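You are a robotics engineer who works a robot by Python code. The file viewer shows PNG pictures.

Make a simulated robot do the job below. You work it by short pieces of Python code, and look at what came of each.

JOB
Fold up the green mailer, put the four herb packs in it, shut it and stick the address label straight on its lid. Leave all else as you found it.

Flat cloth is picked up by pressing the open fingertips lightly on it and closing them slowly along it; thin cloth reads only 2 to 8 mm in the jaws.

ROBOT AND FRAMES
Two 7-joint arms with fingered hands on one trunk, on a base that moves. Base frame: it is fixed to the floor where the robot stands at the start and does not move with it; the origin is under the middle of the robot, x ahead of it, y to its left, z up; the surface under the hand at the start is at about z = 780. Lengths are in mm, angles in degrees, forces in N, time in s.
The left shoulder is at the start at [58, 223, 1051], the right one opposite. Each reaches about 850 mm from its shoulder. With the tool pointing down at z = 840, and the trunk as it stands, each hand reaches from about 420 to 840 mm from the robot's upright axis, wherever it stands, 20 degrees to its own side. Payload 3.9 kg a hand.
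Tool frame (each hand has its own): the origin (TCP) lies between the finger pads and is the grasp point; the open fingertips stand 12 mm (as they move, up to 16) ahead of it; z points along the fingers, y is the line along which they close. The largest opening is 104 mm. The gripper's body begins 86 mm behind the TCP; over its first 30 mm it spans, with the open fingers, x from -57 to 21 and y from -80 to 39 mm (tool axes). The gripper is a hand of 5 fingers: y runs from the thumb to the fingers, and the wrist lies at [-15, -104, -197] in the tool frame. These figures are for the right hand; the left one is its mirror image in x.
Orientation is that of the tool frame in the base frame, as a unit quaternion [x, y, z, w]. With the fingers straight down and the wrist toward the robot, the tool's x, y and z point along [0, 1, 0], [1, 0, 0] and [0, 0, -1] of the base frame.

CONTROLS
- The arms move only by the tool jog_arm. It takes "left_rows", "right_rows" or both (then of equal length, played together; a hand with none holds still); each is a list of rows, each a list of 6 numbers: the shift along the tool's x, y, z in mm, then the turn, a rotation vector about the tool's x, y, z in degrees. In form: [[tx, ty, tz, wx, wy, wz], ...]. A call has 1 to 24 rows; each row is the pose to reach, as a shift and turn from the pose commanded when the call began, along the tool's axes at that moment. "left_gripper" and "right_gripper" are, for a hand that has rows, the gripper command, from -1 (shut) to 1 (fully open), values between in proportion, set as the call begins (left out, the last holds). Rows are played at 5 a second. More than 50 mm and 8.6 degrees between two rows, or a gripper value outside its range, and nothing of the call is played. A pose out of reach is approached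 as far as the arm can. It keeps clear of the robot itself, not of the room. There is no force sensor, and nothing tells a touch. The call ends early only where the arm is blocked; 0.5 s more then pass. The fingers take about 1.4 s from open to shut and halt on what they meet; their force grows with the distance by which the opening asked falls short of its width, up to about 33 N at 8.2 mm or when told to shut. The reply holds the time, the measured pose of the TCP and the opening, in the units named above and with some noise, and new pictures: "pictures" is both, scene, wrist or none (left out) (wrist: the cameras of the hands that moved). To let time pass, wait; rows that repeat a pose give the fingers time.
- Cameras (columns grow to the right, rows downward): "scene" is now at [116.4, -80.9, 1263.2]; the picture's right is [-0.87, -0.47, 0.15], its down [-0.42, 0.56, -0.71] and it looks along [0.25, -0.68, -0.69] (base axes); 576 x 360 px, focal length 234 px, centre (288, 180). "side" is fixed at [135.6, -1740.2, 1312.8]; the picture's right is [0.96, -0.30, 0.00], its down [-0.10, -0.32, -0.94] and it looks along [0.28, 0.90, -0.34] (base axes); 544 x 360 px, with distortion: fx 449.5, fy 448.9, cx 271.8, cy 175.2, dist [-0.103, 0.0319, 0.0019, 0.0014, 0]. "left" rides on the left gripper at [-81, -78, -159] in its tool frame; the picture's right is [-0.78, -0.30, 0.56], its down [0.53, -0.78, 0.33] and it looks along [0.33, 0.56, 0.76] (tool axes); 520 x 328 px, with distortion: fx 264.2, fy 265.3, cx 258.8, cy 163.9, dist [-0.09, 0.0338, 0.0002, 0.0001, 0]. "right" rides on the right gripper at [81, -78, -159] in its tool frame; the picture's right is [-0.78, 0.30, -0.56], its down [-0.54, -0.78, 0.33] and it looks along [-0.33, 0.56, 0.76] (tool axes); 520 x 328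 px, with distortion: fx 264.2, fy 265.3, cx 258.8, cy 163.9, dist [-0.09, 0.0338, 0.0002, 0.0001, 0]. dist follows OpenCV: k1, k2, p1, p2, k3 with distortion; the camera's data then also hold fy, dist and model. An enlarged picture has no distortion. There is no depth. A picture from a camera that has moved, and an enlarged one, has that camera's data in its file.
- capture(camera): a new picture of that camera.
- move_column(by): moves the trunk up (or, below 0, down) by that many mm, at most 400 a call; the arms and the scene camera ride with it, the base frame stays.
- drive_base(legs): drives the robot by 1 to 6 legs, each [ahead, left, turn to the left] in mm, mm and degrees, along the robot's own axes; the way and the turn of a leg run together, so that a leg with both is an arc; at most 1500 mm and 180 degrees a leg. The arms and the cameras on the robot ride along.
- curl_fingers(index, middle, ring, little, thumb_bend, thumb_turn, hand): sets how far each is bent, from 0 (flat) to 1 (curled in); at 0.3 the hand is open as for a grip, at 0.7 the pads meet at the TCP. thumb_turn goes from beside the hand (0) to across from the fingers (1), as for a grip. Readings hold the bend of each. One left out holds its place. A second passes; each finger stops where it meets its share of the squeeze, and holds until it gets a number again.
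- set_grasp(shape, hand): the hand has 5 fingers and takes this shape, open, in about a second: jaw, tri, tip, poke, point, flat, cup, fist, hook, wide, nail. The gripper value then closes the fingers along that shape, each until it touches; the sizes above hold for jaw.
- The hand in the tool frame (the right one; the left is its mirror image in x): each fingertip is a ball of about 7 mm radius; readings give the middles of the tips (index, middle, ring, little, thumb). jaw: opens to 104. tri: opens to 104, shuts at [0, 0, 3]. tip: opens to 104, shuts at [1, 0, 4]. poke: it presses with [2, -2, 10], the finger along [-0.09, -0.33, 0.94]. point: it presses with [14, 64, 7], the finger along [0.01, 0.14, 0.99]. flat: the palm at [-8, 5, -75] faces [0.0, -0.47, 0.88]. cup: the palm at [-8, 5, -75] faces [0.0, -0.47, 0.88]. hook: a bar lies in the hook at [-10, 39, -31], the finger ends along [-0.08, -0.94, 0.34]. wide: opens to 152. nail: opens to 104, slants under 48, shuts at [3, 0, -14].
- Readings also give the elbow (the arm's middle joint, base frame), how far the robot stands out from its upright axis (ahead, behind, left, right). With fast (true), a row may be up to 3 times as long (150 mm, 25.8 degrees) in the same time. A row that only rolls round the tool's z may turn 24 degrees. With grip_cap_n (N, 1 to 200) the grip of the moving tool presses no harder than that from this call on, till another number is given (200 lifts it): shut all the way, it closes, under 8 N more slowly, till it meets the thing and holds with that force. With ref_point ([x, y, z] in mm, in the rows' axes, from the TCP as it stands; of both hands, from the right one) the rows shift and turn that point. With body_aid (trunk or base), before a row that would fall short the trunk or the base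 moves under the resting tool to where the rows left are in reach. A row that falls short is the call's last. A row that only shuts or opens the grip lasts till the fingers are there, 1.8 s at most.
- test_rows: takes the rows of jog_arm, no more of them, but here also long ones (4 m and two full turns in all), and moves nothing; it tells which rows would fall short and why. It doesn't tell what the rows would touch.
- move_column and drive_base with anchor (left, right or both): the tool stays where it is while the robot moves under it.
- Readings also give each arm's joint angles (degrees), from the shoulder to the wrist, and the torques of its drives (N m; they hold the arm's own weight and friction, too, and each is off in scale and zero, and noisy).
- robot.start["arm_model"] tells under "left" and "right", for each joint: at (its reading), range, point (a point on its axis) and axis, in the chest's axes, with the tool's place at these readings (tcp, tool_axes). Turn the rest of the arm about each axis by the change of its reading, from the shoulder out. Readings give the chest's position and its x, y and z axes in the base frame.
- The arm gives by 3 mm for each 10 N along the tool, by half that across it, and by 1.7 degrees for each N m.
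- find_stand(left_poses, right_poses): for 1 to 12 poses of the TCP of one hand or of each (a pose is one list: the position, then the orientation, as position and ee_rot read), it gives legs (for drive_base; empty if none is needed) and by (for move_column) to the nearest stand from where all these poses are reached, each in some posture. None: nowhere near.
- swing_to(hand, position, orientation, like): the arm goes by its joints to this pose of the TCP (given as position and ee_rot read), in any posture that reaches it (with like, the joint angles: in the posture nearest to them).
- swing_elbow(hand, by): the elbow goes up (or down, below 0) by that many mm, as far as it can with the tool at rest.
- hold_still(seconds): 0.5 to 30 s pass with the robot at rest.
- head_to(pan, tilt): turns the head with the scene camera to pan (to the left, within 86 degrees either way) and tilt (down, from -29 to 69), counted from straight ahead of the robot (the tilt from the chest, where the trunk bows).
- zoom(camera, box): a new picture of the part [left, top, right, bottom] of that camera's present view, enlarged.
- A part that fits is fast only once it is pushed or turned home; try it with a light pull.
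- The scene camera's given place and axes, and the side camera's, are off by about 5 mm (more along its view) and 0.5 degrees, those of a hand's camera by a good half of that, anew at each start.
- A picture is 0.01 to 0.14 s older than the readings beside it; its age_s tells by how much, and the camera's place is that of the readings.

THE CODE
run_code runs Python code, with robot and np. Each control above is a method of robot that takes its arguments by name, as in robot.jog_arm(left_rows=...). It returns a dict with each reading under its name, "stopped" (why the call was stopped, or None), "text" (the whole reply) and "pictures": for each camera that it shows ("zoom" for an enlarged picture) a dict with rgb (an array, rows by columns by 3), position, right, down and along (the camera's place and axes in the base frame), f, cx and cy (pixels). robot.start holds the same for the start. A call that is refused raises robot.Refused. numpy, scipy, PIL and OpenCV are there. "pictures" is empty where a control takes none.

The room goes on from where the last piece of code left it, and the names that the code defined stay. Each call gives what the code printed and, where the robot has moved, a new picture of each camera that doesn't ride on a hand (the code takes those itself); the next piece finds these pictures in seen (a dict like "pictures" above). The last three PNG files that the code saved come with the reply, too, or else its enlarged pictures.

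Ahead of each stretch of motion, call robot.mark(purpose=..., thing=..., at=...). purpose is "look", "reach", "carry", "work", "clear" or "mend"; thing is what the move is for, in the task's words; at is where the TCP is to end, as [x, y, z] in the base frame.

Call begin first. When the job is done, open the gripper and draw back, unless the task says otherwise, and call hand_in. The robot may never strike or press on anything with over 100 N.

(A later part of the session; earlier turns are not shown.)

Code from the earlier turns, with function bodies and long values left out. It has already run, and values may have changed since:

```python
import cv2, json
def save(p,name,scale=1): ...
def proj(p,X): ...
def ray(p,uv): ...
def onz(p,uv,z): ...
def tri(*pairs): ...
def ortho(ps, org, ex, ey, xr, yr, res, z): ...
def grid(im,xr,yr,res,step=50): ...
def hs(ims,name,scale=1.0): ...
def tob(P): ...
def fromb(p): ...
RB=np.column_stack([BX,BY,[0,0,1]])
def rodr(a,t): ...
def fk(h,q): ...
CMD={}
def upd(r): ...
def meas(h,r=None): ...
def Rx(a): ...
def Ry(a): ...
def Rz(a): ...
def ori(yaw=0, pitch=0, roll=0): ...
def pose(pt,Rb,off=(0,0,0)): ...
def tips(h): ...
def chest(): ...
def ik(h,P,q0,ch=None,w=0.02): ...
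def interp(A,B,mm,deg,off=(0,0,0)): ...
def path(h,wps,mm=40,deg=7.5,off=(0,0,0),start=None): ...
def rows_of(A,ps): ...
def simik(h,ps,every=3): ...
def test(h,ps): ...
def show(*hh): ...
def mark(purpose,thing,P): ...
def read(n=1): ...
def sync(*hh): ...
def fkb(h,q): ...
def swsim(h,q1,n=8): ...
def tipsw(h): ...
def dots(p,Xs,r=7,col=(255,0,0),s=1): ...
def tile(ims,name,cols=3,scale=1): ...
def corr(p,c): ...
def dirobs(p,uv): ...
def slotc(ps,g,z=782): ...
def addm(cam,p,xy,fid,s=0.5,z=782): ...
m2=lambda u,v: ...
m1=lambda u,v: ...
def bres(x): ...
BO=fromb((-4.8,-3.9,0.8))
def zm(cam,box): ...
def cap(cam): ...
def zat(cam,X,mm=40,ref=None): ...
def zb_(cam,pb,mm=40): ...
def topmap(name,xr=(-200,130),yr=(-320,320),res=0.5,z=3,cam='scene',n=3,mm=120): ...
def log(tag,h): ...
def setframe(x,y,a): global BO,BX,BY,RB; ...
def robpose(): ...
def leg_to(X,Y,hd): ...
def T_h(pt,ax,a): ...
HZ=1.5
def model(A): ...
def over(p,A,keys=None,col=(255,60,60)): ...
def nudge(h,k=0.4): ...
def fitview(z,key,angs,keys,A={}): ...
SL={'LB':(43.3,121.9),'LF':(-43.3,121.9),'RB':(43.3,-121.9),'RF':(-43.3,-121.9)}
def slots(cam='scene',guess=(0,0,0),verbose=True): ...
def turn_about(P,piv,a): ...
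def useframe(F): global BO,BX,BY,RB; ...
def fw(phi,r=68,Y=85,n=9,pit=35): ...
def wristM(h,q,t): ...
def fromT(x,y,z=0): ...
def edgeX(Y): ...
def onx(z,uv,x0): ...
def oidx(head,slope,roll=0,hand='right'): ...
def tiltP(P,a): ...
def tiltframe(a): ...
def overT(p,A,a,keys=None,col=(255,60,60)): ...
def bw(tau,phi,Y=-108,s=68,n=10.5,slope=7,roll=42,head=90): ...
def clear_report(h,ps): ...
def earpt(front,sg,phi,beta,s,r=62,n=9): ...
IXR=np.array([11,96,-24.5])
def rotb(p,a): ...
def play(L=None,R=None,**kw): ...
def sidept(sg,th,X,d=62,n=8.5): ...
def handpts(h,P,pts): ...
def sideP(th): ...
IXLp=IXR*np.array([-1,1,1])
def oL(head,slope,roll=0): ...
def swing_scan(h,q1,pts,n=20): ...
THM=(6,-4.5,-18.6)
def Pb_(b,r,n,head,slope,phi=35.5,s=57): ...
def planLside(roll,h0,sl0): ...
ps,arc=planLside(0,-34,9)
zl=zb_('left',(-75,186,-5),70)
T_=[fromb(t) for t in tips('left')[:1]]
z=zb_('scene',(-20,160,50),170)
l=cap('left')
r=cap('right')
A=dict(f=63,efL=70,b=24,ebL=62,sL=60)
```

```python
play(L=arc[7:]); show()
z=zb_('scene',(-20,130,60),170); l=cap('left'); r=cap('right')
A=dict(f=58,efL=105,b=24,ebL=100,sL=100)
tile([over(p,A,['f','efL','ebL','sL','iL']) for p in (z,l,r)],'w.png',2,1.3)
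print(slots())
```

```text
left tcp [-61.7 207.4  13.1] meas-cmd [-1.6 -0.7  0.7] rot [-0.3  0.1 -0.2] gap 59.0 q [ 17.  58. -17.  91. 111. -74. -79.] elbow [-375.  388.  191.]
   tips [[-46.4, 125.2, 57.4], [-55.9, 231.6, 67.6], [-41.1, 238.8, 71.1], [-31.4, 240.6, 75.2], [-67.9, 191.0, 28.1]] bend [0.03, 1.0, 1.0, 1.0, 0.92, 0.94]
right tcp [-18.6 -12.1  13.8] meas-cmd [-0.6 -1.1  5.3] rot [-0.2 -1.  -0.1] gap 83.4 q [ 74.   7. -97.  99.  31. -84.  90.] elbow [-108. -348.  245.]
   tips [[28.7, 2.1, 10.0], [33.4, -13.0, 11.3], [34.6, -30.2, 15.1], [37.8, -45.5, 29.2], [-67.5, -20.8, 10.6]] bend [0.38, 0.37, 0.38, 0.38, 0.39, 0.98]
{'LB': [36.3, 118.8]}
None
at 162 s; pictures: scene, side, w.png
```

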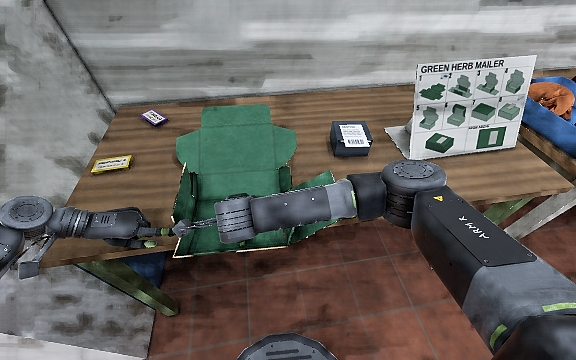

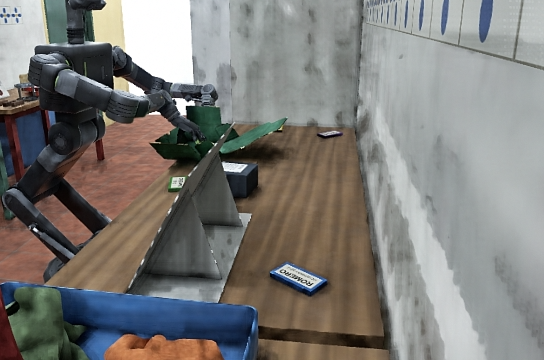

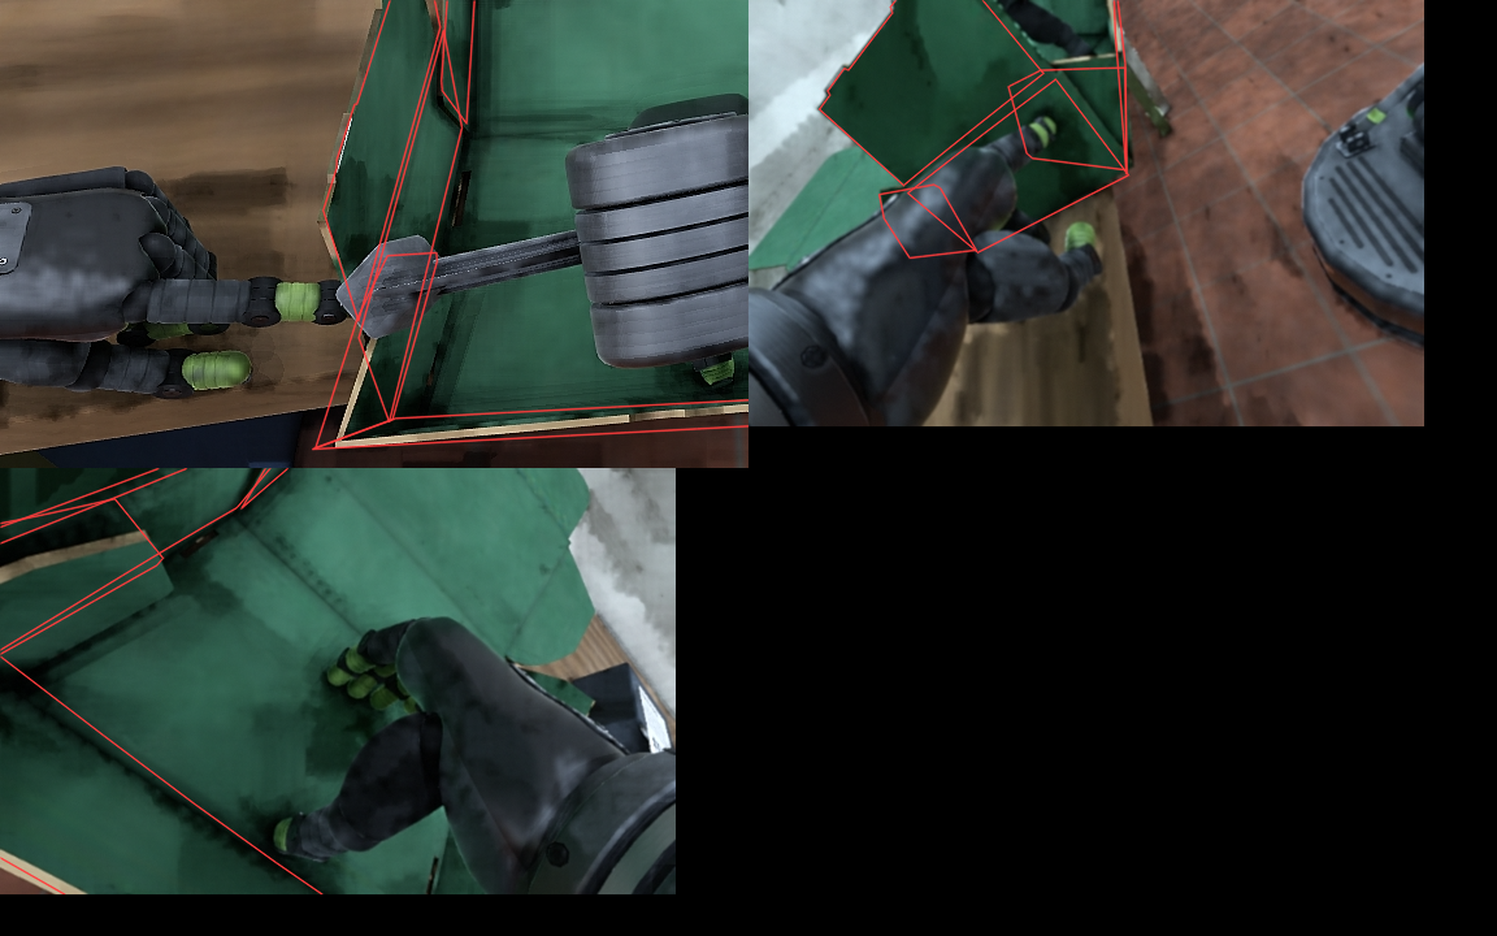

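```python
psL=[pose(sidept(1,t,-52,d=60),oL(h,s_,0),IXLp) for t,h,s_ in [(92,-77,22),(78,-74,20),(64,-71,18),(51,-69,16)]]
R0_=CMD['right']
psR=[R0_]*4+path('right',[(R0_[0]+np.array([0,0,22.]),R0_[1]),pose((-5,-25,95),ori(25,0)),pose((50,-85,150),ori(62,0,6)),pose((100,-122,150),ori(90,0,15))],mm=40,deg=8)
test('right',psR); simik('right',psR,4)
mark('reach','right back ear of the mailer',fromb((93,-125.5,70)))
play(L=psL,R=psR,rg=0.63); show()
sl=slots(guess=(-1,-2,2.8))
```

```text
right every row is in reach
right fingertips at the last pose, as now bent (base frame): [[405.0, -63.0, 928.0], [419.0, -70.0, 924.0], [433.0, -79.0, 924.0], [450.0, -90.0, 934.0], [359.0, -151.0, 928.0]]
0 [ 74.   7. -96.  98.  32. -82.  89.] 0.0 elbow [-109. -344.  245.] wrist [-117.  -44.  207.]
4 [ 75.   7. -95. 100.  34. -84.  89.] 0.0 elbow [-105. -345.  256.] wrist [-117.  -44.  229.]
8 [ 85.  22. -87. 103.  57. -63.  49.] 0.0 elbow [-106. -430.  313.] wrist [ -47. -133.  314.]
12 [ 83.  26. -76.  83.  94. -63. -12.] 0.0 elbow [-113. -448.  308.] wrist [  66. -206.  344.]
15 [ 84.  13. -70.  48. 109. -85. -51.] 0.0 elbow [ -95. -379.  311.] wrist [ 166. -226.  337.]
left tcp [-71.1 249.8 -15.8] meas-cmd [-0.8 -1.1  0.1] rot [ 0.  -0.  -0.2] gap 63.6 q [  4.  59.  -8.  85. 119. -69. -88.] elbow [-417.  389.  191.]
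   tips [[-53.7, 171.4, 43.1], [-71.7, 279.9, 36.0], [-58.5, 289.9, 39.0], [-49.3, 293.7, 43.1], [-75.0, 234.1, 0.7]] bend [0.01, 1.0, 1.0, 1.0, 0.92, 0.94]
right tcp [ 100.8 -120.9  149.8] meas-cmd [ 0.8  1.1 -0.2] rot [ 0.1  0.1 -0.1] gap 84.0 q [ 85.  14. -74.  49. 112. -84. -50.] elbow [ -95. -386.  317.]
   tips [[94.1, -71.9, 147.4], [110.3, -70.1, 143.0], [127.1, -71.6, 143.5], [145.9, -71.1, 153.0], [100.2, -170.6, 147.0]] bend [0.38, 0.37, 0.38, 0.38, 0.39, 0.98]
{}
at 166 s; pictures: scene, side, 808_zoom.png, 809_zoom.png, 810_zoom.png
```

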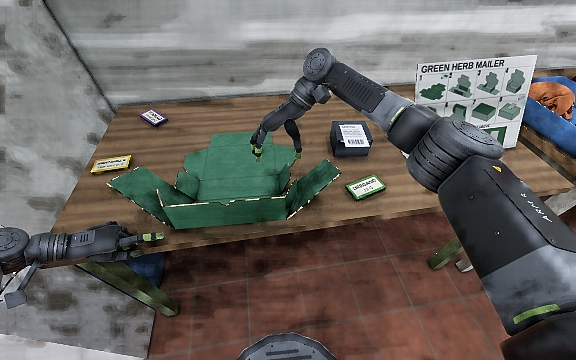

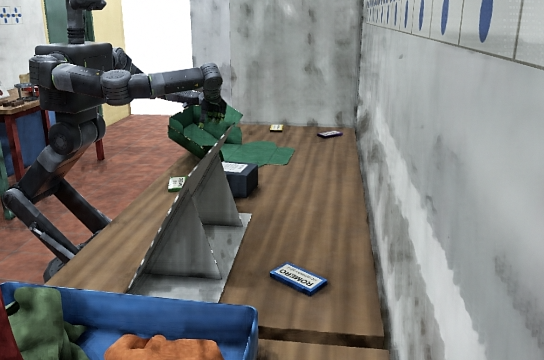

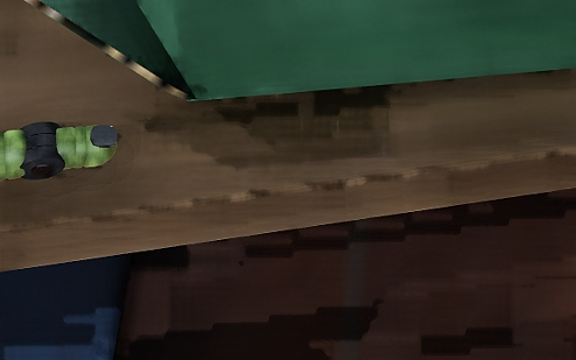

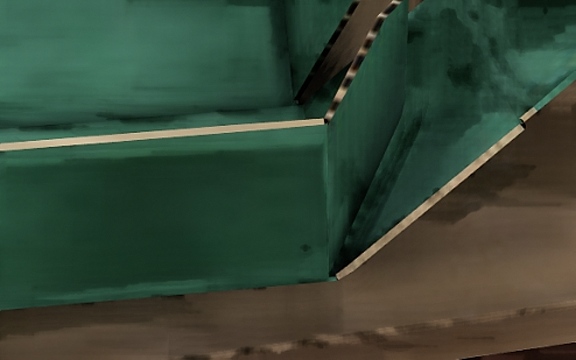

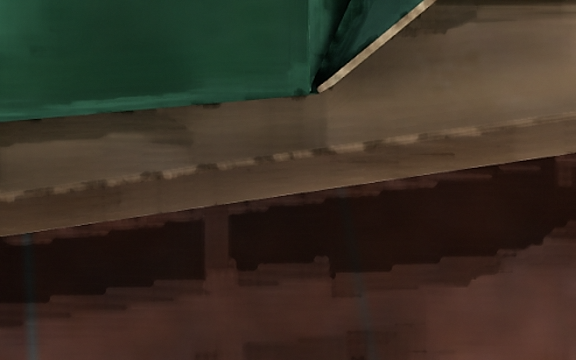

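```python
def modelT(A,x=0,y=0,yaw=0,tau=0):
    M=T_h((81.5,0,HZ),(0,1,0),tau); out={}
    for k,v in model(A).items():
        w=(M[:3,:3]@v.T).T+M[:3,3]; out[k]=(Rz(yaw)@w.T).T+np.array([x,y,0])
    return out
def overM(p,M,keys=None,col=(255,60,60)):
    im=np.ascontiguousarray(p['rgb']).astype(np.uint8).copy()
    for k,v in M.items():
        if keys and k not in keys: continue
        W=np.array([fromb(x) for x in v]); W=np.vstack([np.linspace(W[i],W[(i+1)%len(W)],6)[:-1] for i in range(len(W))])
        if ((W-p['position'])@p['along']).min()<5: continue
        cv2.polylines(im,[np.clip(proj(p,W)*16,-1e6,1e6).astype(np.int32)],True,col,1,cv2.LINE_AA,4)
    return im
z=zb_('scene',(80,0,50),330); z2=zb_('side',(100,0,50),330); r=cap('right'); l=cap('left')
A=dict(f=60,efL=64,efR=64,b=30,ebL=65,ebR=68,sL=45,sR=46)
M=modelT(A,-1,-2,2.8,30)
print(M['base'].round())
tile([overM(p,M) for p in (z,z2,r,l)],'w.png',2,1.4)
```

```text
[[ -54. -133.   83.]
 [  87. -126.    1.]
 [  74.  130.    1.]
 [ -67.  123.   83.]]
at 166 s; pictures: w.png
```

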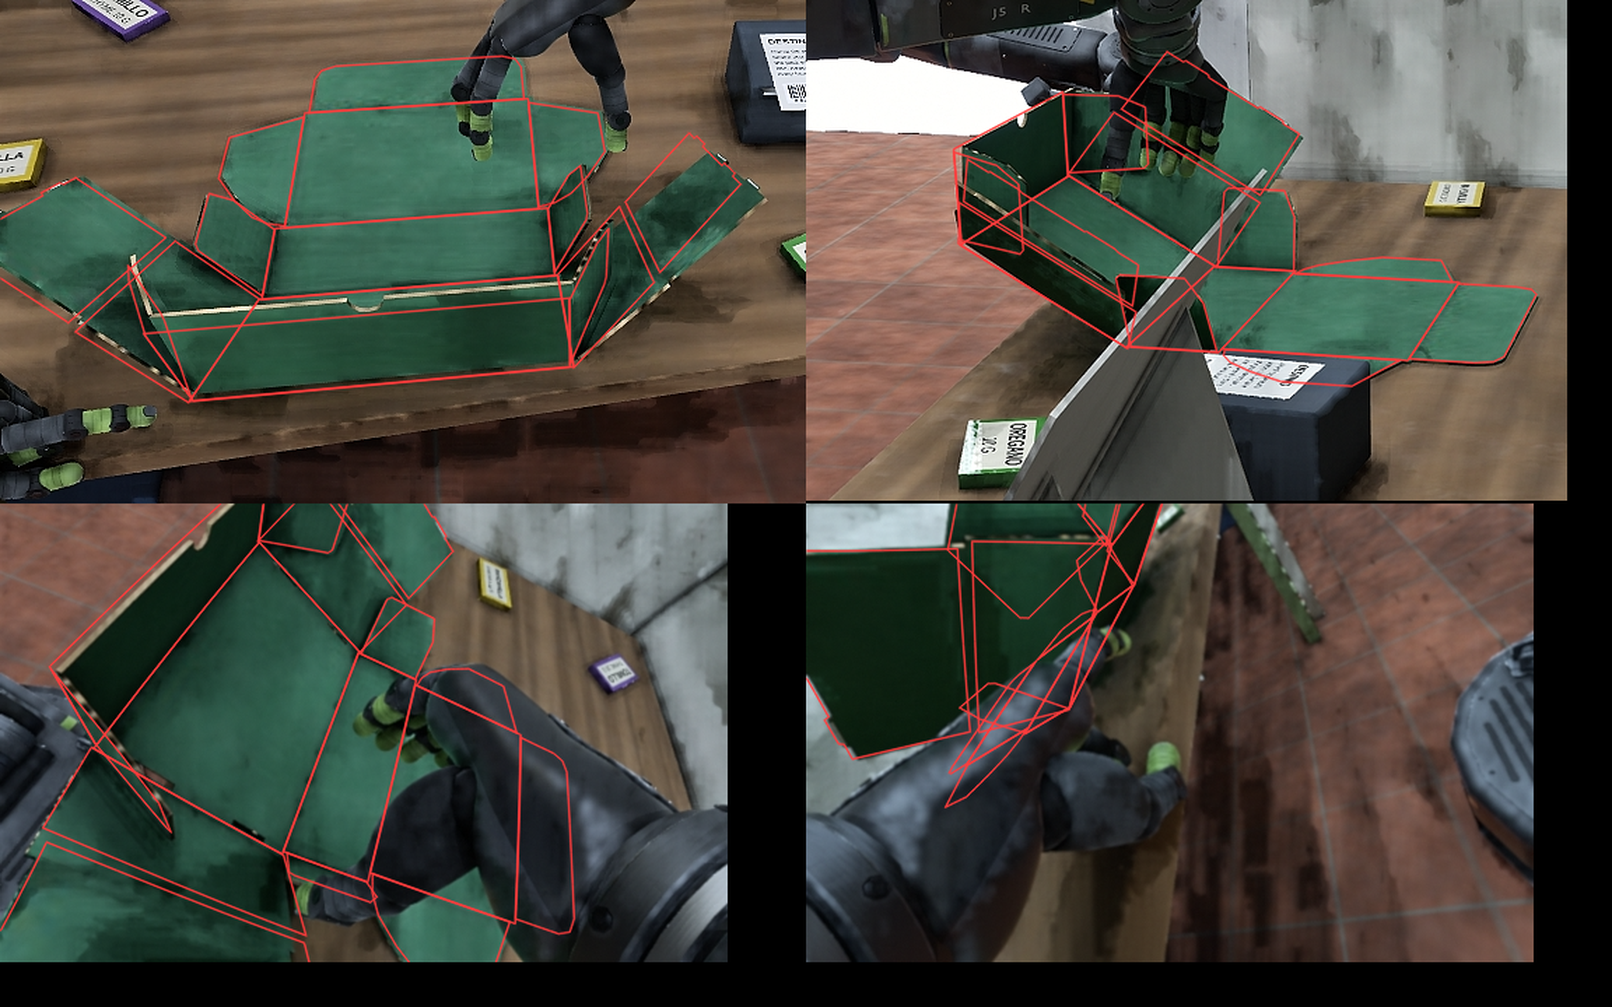

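```python
F7=(BO.copy(),RB.copy()); setframe(-1,-2,2.8)
def earP(phi,lean,s=30,r=60,dr=0,Y=-125.5):
    a=np.radians(phi); k=1+dr/np.hypot(s,r)
    return pose((81.5+k*(s*np.cos(a)-r*np.sin(a)),Y,1.5+k*(s*np.sin(a)+r*np.cos(a))),ori(90,0,lean),(0,0,3.5))
P0_=earP(0,15)
app=path('right',[P0_],mm=28)
sw=[earP(p,l,dr=d) for p,l,d in [(7,8,-0.5),(14,1,-1),(21,-6,-1.5),(28,-11,-2),(39,-12,-2.5),(50,-12,-2.5),(61,-12,-2.5),(72,-12,-2.5),(82,-12,-2),(90,-12,-1.5)]]
test('right',app+sw); simik('right',app+sw,3)
A=dict(f=63,efL=64,efR=64,b=30,ebL=65,ebR=68,sL=45,sR=40); M=modelT(A,0,0,0,30)
zs=[zb_('scene',(115,-140,45),75),zb_('right',(115,-140,45),75),zb_('side',(100,-140,45),90),zb_('scene',(100,135,30),75)]
tile([overM(p,M) for p in zs],'w.png',2,1.3); show()
```

```text
right every row is in reach
right fingertips at the last pose, as now bent (base frame): [[340.0, -29.0, 810.0], [355.0, -36.0, 813.0], [368.0, -43.0, 821.0], [378.0, -50.0, 839.0], [298.0, -119.0, 812.0]]
0 [ 84.  12. -74.  45. 112. -83. -54.] 0.0 elbow [-110. -367.  308.] wrist [ 161. -232.  315.]
3 [ 80.   4. -75.  27. 112. -84. -68.] 0.0 elbow [-109. -320.  288.] wrist [ 178. -230.  252.]
6 [ 76.  25. -77.  75.  97. -61. -51.] 0.0 elbow [-139. -437.  271.] wrist [  82. -230.  268.]
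9 [ 74.  31. -79.  90.  88. -54. -43.] 0.0 elbow [-157. -469.  266.] wrist [  29. -230.  260.]
12 [ 72.  33. -81.  95.  84. -51. -39.] 0.0 elbow [-168. -481.  256.] wrist [   1. -230.  238.]
13 [ 71.  34. -82.  96.  82. -50. -38.] 0.0 elbow [-171. -482.  252.] wrist [  -4. -230.  230.]
left tcp [-57.7 254.9 -15.8] meas-cmd [-0.8 -1.   0.1] rot [ 0.  -0.  -0.2] gap 63.6 q [  4.  59.  -8.  85. 119. -69. -88.] elbow [-396.  411.  191.]
   tips [[-44.2, 175.8, 43.1], [-56.8, 285.0, 36.0], [-43.1, 294.3, 39.0], [-33.8, 297.7, 43.1], [-62.4, 239.4, 0.7]] bend [0.01, 1.0, 1.0, 1.0, 0.92, 0.94]
right tcp [  95.8 -123.7  149.8] meas-cmd [ 0.8  1.1 -0.2] rot [ 0.1  0.1 -0.1] gap 84.0 q [ 85.  14. -74.  49. 112. -84. -50.] elbow [-112. -379.  317.]
   tips [[91.5, -74.4, 147.4], [107.8, -73.5, 143.0], [124.5, -75.8, 143.5], [143.3, -76.2, 153.0], [92.8, -173.3, 147.0]] bend [0.38, 0.37, 0.38, 0.38, 0.39, 0.98]
at 166 s; pictures: scene, side, w.png
```

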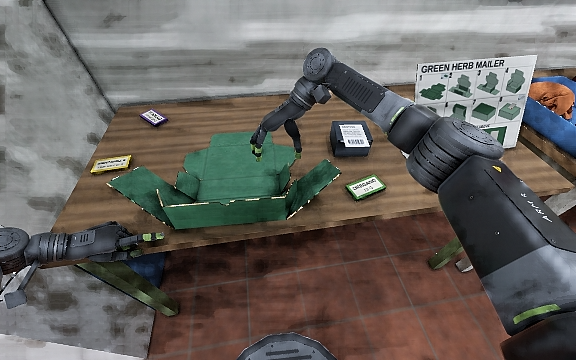

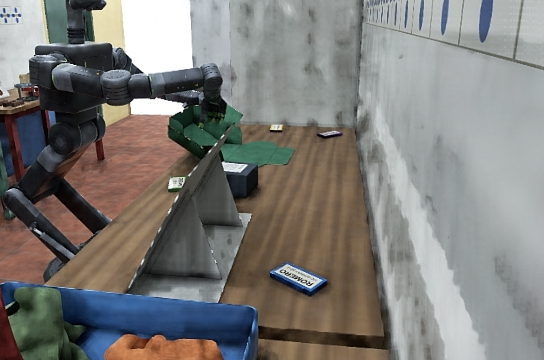

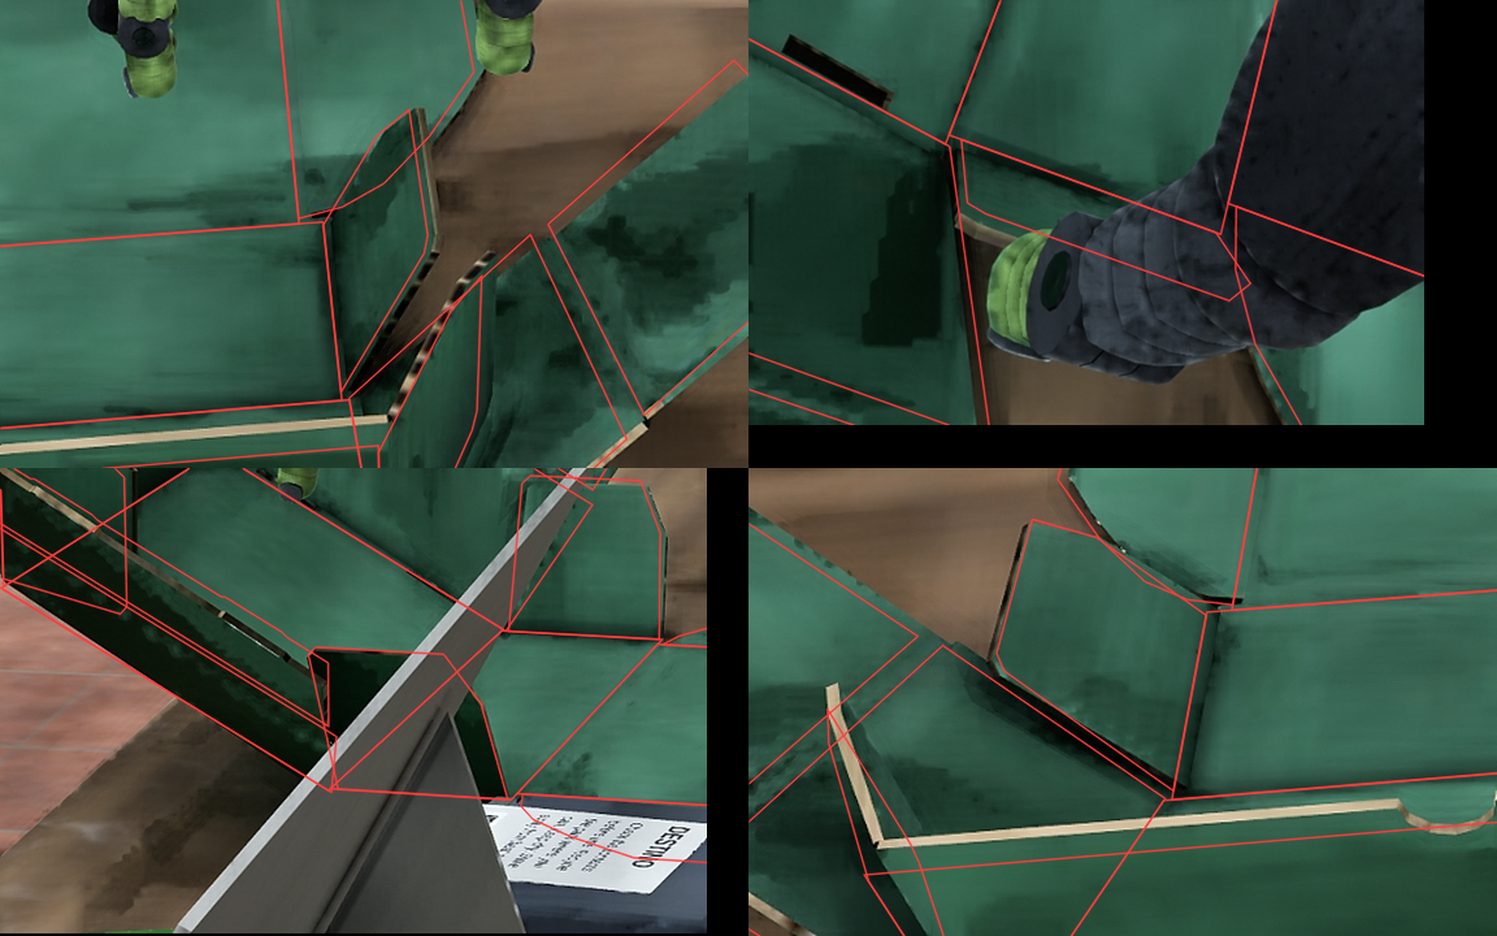

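```python
mark('reach','right back ear of the mailer',P0_)
play(R=app); 
z0=zb_('scene',(115,-135,55),85)
play(R=[P0_],rg=-1,grip_cap_n=10); show('right')
A=dict(f=68,efL=64,efR=64,b=30,ebL=65,ebR=90,sL=45,sR=38); M=modelT(A,0,0,0,30)
zs=[z0,zb_('scene',(115,-135,55),85),cap('right'),zb_('side',(100,-140,55),120)]
tile([overM(p,M,['ebR','b','sR']) for p in zs],'w.png',2,1.3)
```

```text
right tcp [ 113.3 -124.2   64.2] meas-cmd [ 0.9  1.3 -0.7] rot [ 0.   0.1 -0. ] gap 0.0 q [ 80.   4. -73.  27. 109. -84. -68.] elbow [-109. -320.  286.]
   tips [[106.2, -122.5, 62.1], [122.6, -120.8, 57.4], [139.5, -121.9, 55.7], [157.9, -121.8, 64.7], [111.7, -136.0, 60.9]] bend [0.71, 0.71, 0.71, 0.71, 0.67, 1.0]
at 170 s; pictures: scene, side, w.png
```

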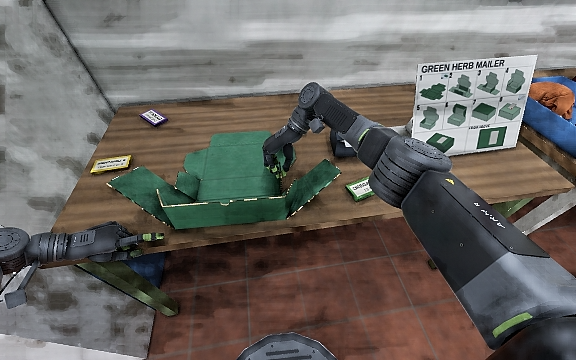

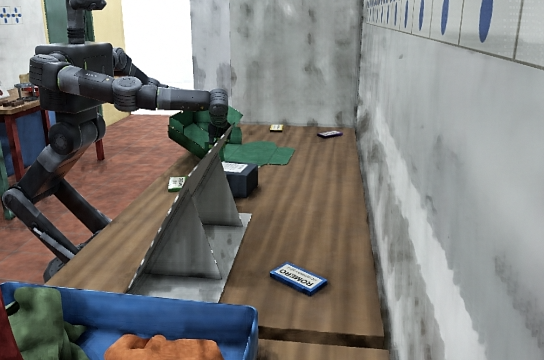

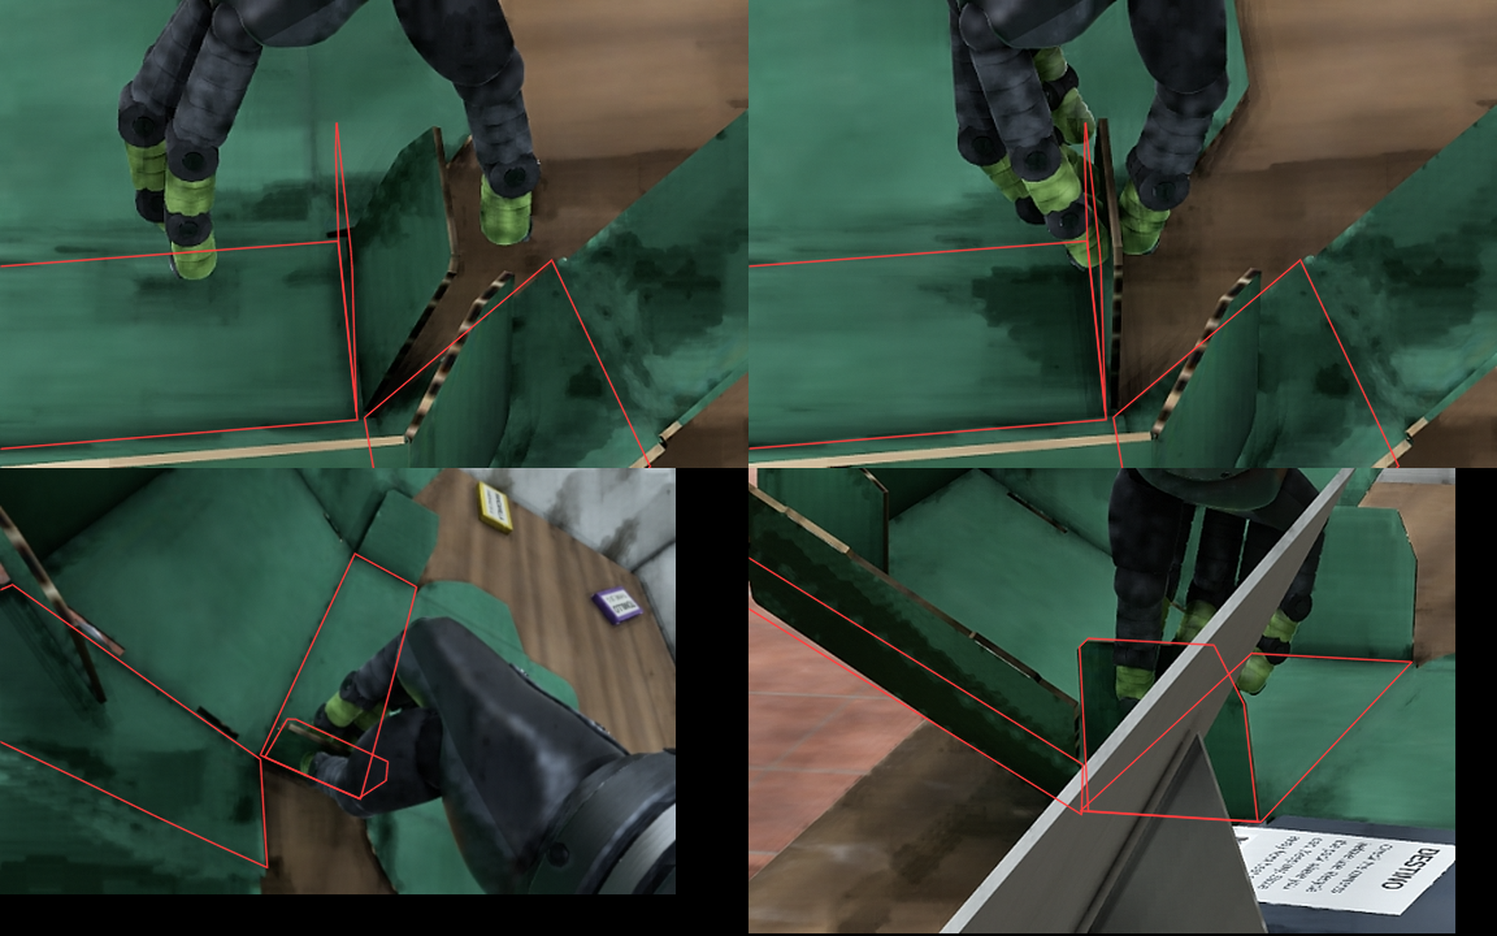

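```python
sw=[earP(p,l,dr=d,Y=y) for p,l,d,y in [(7,8,0,-125),(14,1,-0.5,-124.5),(21,-6,-1,-124),(28,-11,-1.5,-123.5),(38,-12,-2,-123),(48,-12,-2,-123),(58,-12,-2,-123),(67,-12,-2,-123),(76,-12,-2,-123),(84,-12,-1.5,-123),(90,-12,-1,-123)]]
mark('work','back wall of the mailer',sw[-1])
play(R=sw[:7]); show()
A=dict(f=66,efL=64,efR=64,b=58,ebL=68,ebR=90,sL=47,sR=38)
zs=[zb_('scene',(30,0,60),300),zb_('side',(60,-50,80),260),cap('right'),cap('left')]
tile([over(p,A) for p in zs],'w.png',2,1.3)
```

```text
left tcp [-58.1 255.1 -16.1] meas-cmd [-1.2 -0.8 -0.2] rot [ 0.1 -0.1 -0.1] gap 64.7 q [  4.  59.  -9.  85. 119. -69. -88.] elbow [-395.  410.  190.]
   tips [[-43.9, 174.9, 43.0], [-57.3, 285.2, 35.7], [-43.7, 294.6, 38.8], [-34.4, 298.0, 42.9], [-62.7, 239.6, 0.4]] bend [0.0, 1.0, 1.0, 1.0, 0.92, 0.94]
right tcp [  44.6 -122.3   63.6] meas-cmd [-2.3  0.7  3.1] rot [ 0.4 -0.3  0. ] gap 0.0 q [ 78.  32. -85.  92.  90. -49. -41.] elbow [-156. -476.  282.]
   tips [[39.1, -119.3, 58.0], [55.7, -120.4, 63.7], [71.5, -120.5, 69.3], [84.0, -120.1, 84.6], [44.5, -132.0, 61.9]] bend [0.71, 0.71, 0.71, 0.72, 0.67, 1.0]
at 172 s; pictures: scene, side, w.png
```

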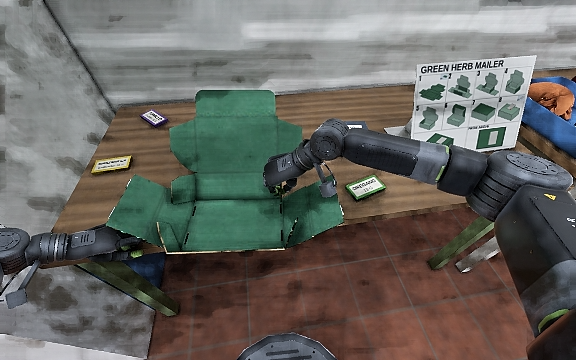

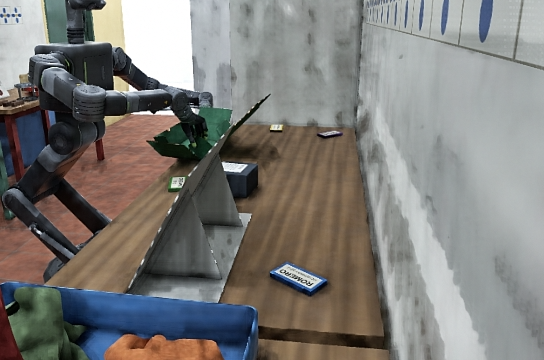

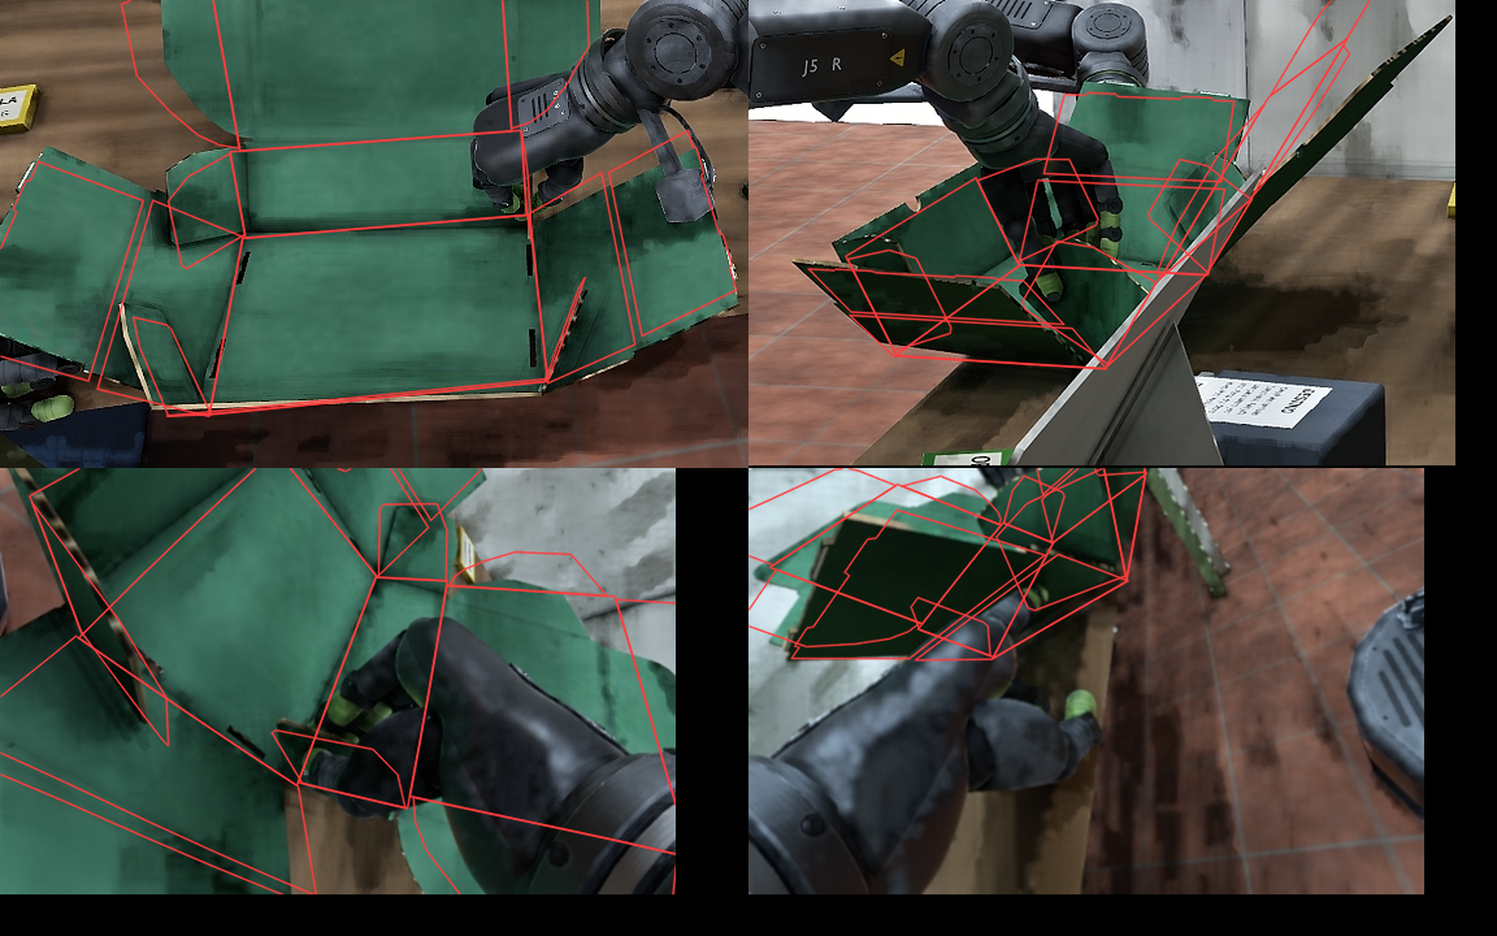

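```python
sl=slots(); 
A=dict(f=62,efL=64,efR=64,ebL=66,ebR=90,sL=47,sR=38)
z1=zb_('side',(55,-125,55),75); z2=zb_('side',(170,-60,120),230); z3=zb_('scene',(60,150,50),80); z4=zb_('right',(50,-125,55),60)
tile([dots({**z1,'rgb':fitview(z1,'b',[42,47,52],['ebR'],A)},tipsw('right')),fitview(z2,'b',[42,47,52],['b','l','t'],A),fitview(z3,'b',[42,47,52],['ebL'],A),dots({**z4,'rgb':fitview(z4,'b',[42,47,52],['ebR'],A)},tipsw('right'))],'w.png',2,1.3)
```

```text
{'LB': [49.1, 122.3], 'LF': [-74.2, 127.6], 'RB': [31.6, -124.0], 'RF': [-53.0, -119.4]}
pose [-11.6   1.6] 0.02
at 172 s; pictures: w.png
```

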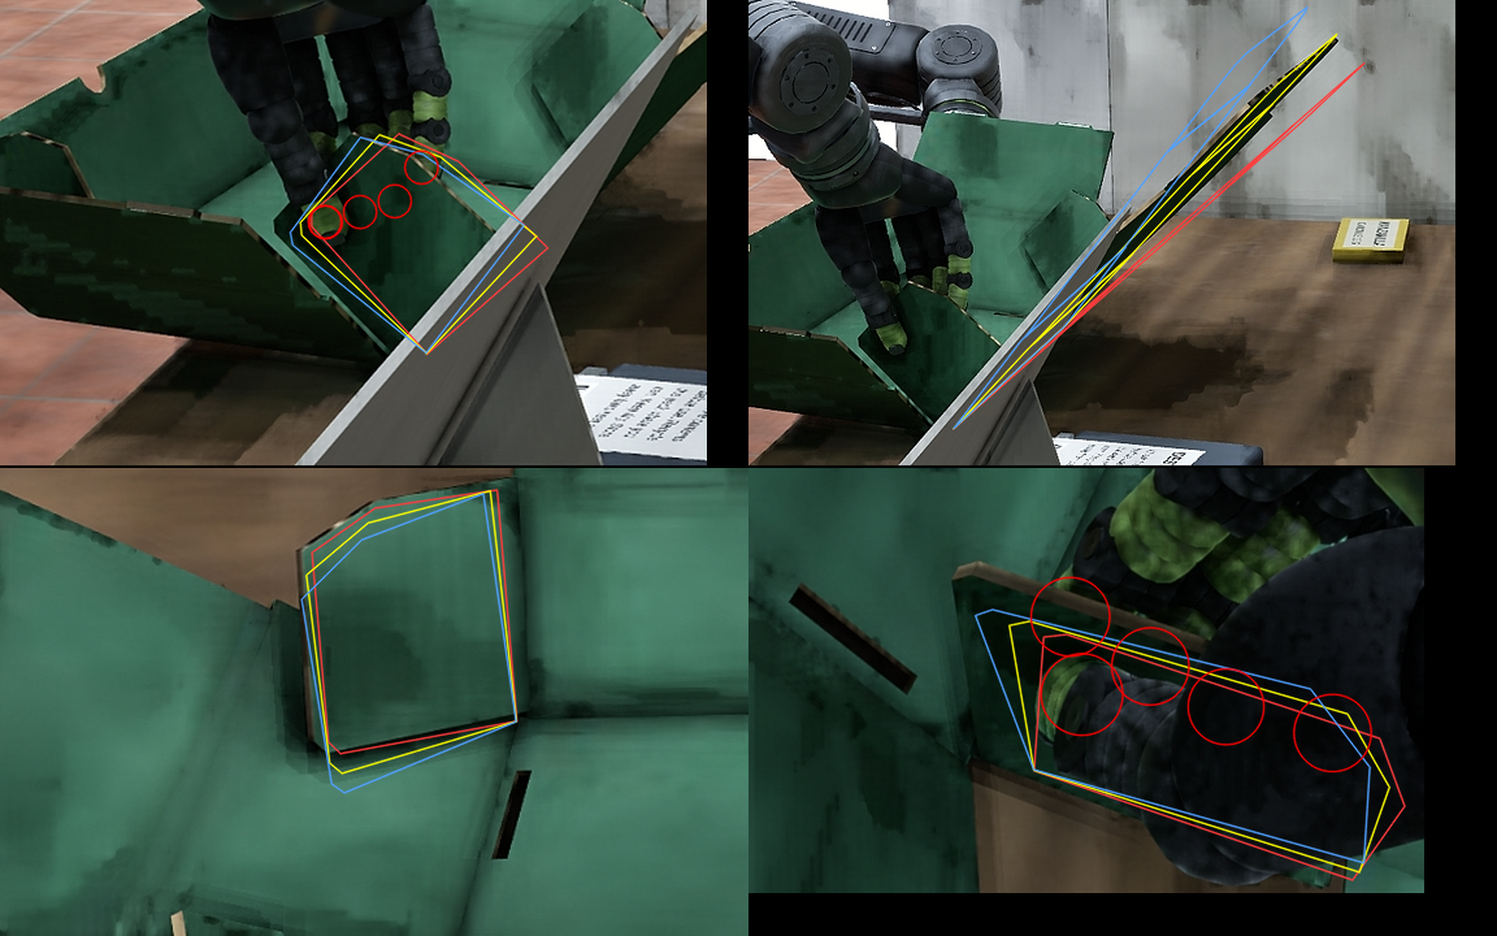

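```python
def fitpose(out):
    a=np.array([SL[k] for k in out]);b=np.array(list(out.values()),float); ac=a-a.mean(0);bc=b-b.mean(0)
    t=np.degrees(np.arctan2((ac[:,0]*bc[:,1]-ac[:,1]*bc[:,0]).sum(),(ac*bc).sum())); c=b.mean(0)-Rz(t)[:2,:2]@a.mean(0)
    print('pose',c.round(1),round(t,2),'res',((Rz(t)[:2,:2]@a.T).T+c-b).round(1).tolist()); return (c[0],c[1],t)
sl=fitpose({'LB':[49.1,122.3],'RB':[31.6,-124.0],'RF':[-53.0,-119.4]})
setframe(*sl); show('right')
c=tob(CMD['right'][0]+CMD['right'][1]@np.array([0,0,3.5])); print('cmd pinch',c.round(1))
R_=np.hypot(c[0]-81.5,c[2]-1.5); al=np.degrees(np.arctan2(c[2]-1.5,c[0]-81.5)); print(R_,al)
def pinP(al,R,Y=-123.5,yaw=90,lean=-12): return pose((81.5+R*np.cos(np.radians(al)),Y,1.5+R*np.sin(np.radians(al))),ori(yaw,0,lean),(0,0,3.5))
sw=[pinP(a_,r_,np.interp(a_,[al,140],[c[1],-123]),np.interp(a_,[al,145],[90-sl[2],90])) for a_,r_ in [(al+8,R_-0.5),(al+16,R_),(al+24,R_+0.5),(al+32,R_+1),(152,R_+1.5)]]
mark('work','back wall of the mailer',sw[-1])
play(R=sw); show()
A=dict(f=62,efL=64,efR=64,ebL=80,ebR=90,sL=47,sR=38)
z1=zb_('side',(45,-125,45),85); z2=zb_('side',(100,-60,150),260); z3=zb_('scene',(40,150,40),110); z4=zb_('scene',(0,0,40),260)
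tile([dots({**z1,'rgb':fitview(z1,'b',[80,85,90],['ebR'],A)},tipsw('right')),fitview(z2,'b',[80,85,90],['b','l','t'],A),fitview(z3,'b',[80,85,90],['ebL','sL'],A),over(z4,{**A,'b':85})],'w.png',2,1.3)
```

```text
pose [-2.6  1.1] -3.65 res [[-0.7, -2.3], [1.3, 0.7], [-0.6, 1.6]]
right tcp [  54.9 -120.2   63.6] meas-cmd [-2.3  0.5  3.1] rot [ 0.4 -0.3  0. ] gap 0.0 q [ 78.  32. -85.  92.  90. -49. -41.] elbow [-123. -486.  282.]
   tips [[49.3, -117.5, 58.0], [65.9, -117.6, 63.7], [81.7, -116.6, 69.3], [94.1, -115.4, 84.6], [55.5, -129.9, 61.9]] bend [0.71, 0.71, 0.71, 0.72, 0.67, 1.0]
cmd pinch [  57.9 -120.7   57. ]
60.320064275090324 112.9873041608393
left tcp [-71.5 250.  -15.9] meas-cmd [-1.1 -0.8 -0. ] rot [-0.  0.  0.] gap 70.2 q [  4.  59.  -9.  85. 119. -69. -88.] elbow [-418.  383.  190.]
   tips [[-56.3, 168.3, 50.7], [-72.6, 280.1, 35.8], [-59.6, 290.4, 38.9], [-50.5, 294.4, 43.0], [-75.1, 234.3, 0.6]] bend [0.0, 1.0, 1.0, 1.0, 0.92, 0.94]
right tcp [  26.8 -121.9   37.7] meas-cmd [0.6 1.1 3.8] rot [ 0.1 -0.5  0.2] gap 0.0 q [ 75.  34. -88.  99.  79. -45. -29.] elbow [-131. -497.  271.]
   tips [[23.2, -118.6, 32.4], [37.9, -119.3, 36.6], [54.1, -120.1, 43.3], [66.1, -119.5, 58.8], [26.8, -131.6, 36.0]] bend [0.7, 0.71, 0.71, 0.72, 0.67, 1.0]
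at 174 s; pictures: scene, side, w.png
```

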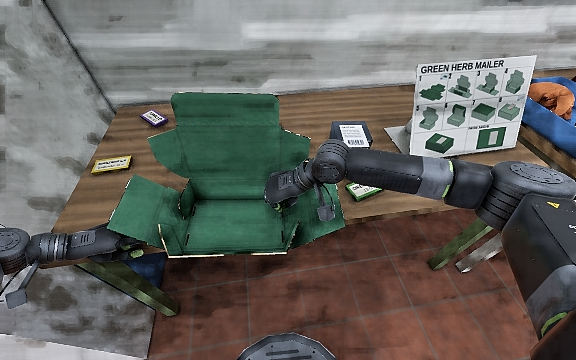

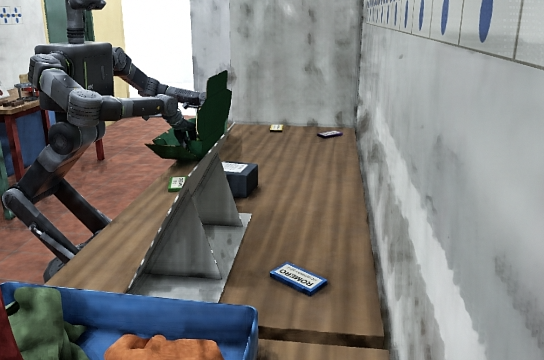

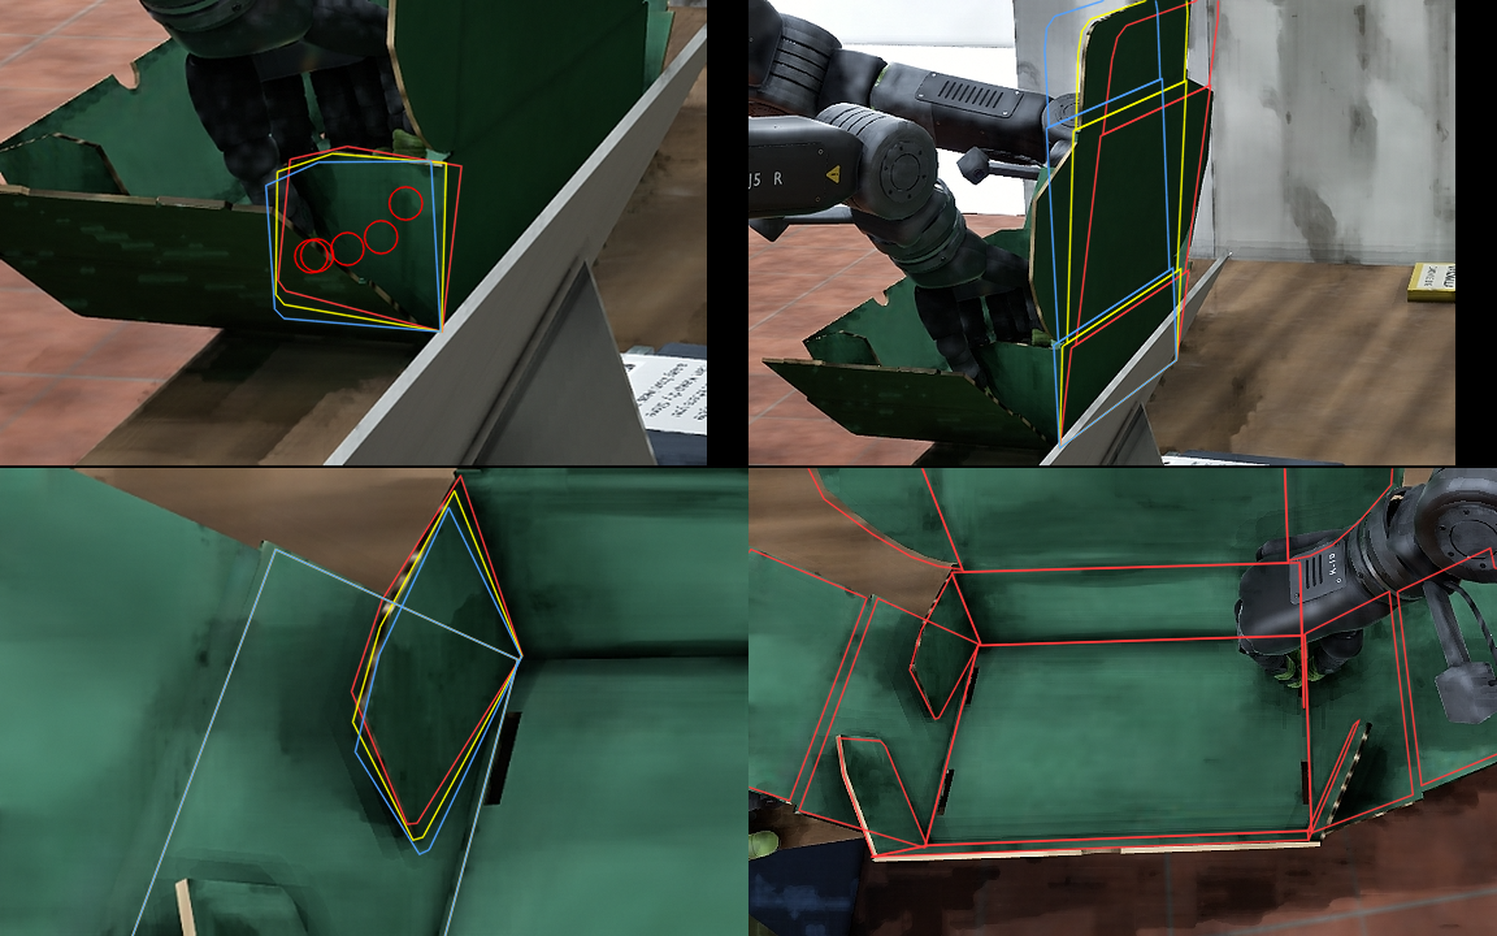

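```python
print([round(edgeX(y),1) for y in(-128,0,128)])
P=CMD['right']; piv=fromb((10,100,0))
ps=[turn_about(P,piv,a_) for a_ in (0,2,4,6,7.5)]
mark('work','mailer, slid back from the table edge',ps[-1])
play(R=ps,rg=-1,grip_cap_n=200); show()
sl=slots(guess=(13,0,7.5))
```

```text
[np.float64(-20.5), np.float64(-35.4), np.float64(-50.4)]
left tcp [-71.4 250.  -15.9] meas-cmd [-0.9 -0.8 -0. ] rot [ 0.1 -0.1 -0.1] gap 68.5 q [  4.  59.  -8.  85. 119. -69. -88.] elbow [-418.  383.  190.]
   tips [[-47.7, 171.7, 48.4], [-72.5, 280.1, 35.9], [-59.5, 290.3, 39.0], [-50.4, 294.3, 43.1], [-75.0, 234.2, 0.6]] bend [0.0, 1.0, 1.0, 1.0, 0.92, 0.94]
right tcp [  54.1 -118.6   36.8] meas-cmd [-1.   0.4  2.9] rot [ 0.1 -0.1 -0.2] gap 0.0 q [ 76.  31. -87.  89.  92. -48. -48.] elbow [-121. -481.  271.]
   tips [[48.9, -116.3, 31.1], [62.5, -116.4, 35.2], [80.9, -116.6, 42.9], [93.0, -111.2, 57.6], [53.3, -128.2, 34.3]] bend [0.7, 0.71, 0.72, 0.71, 0.67, 1.0]
{'LB': [42.5, 114.6], 'LF': [-43.0, 106.0], 'RF': [-18.7, -136.9]}
pose [ 12.1 -11.1] 5.78
at 176 s; pictures: scene, side, 872_zoom.png, 873_zoom.png, 874_zoom.png
```

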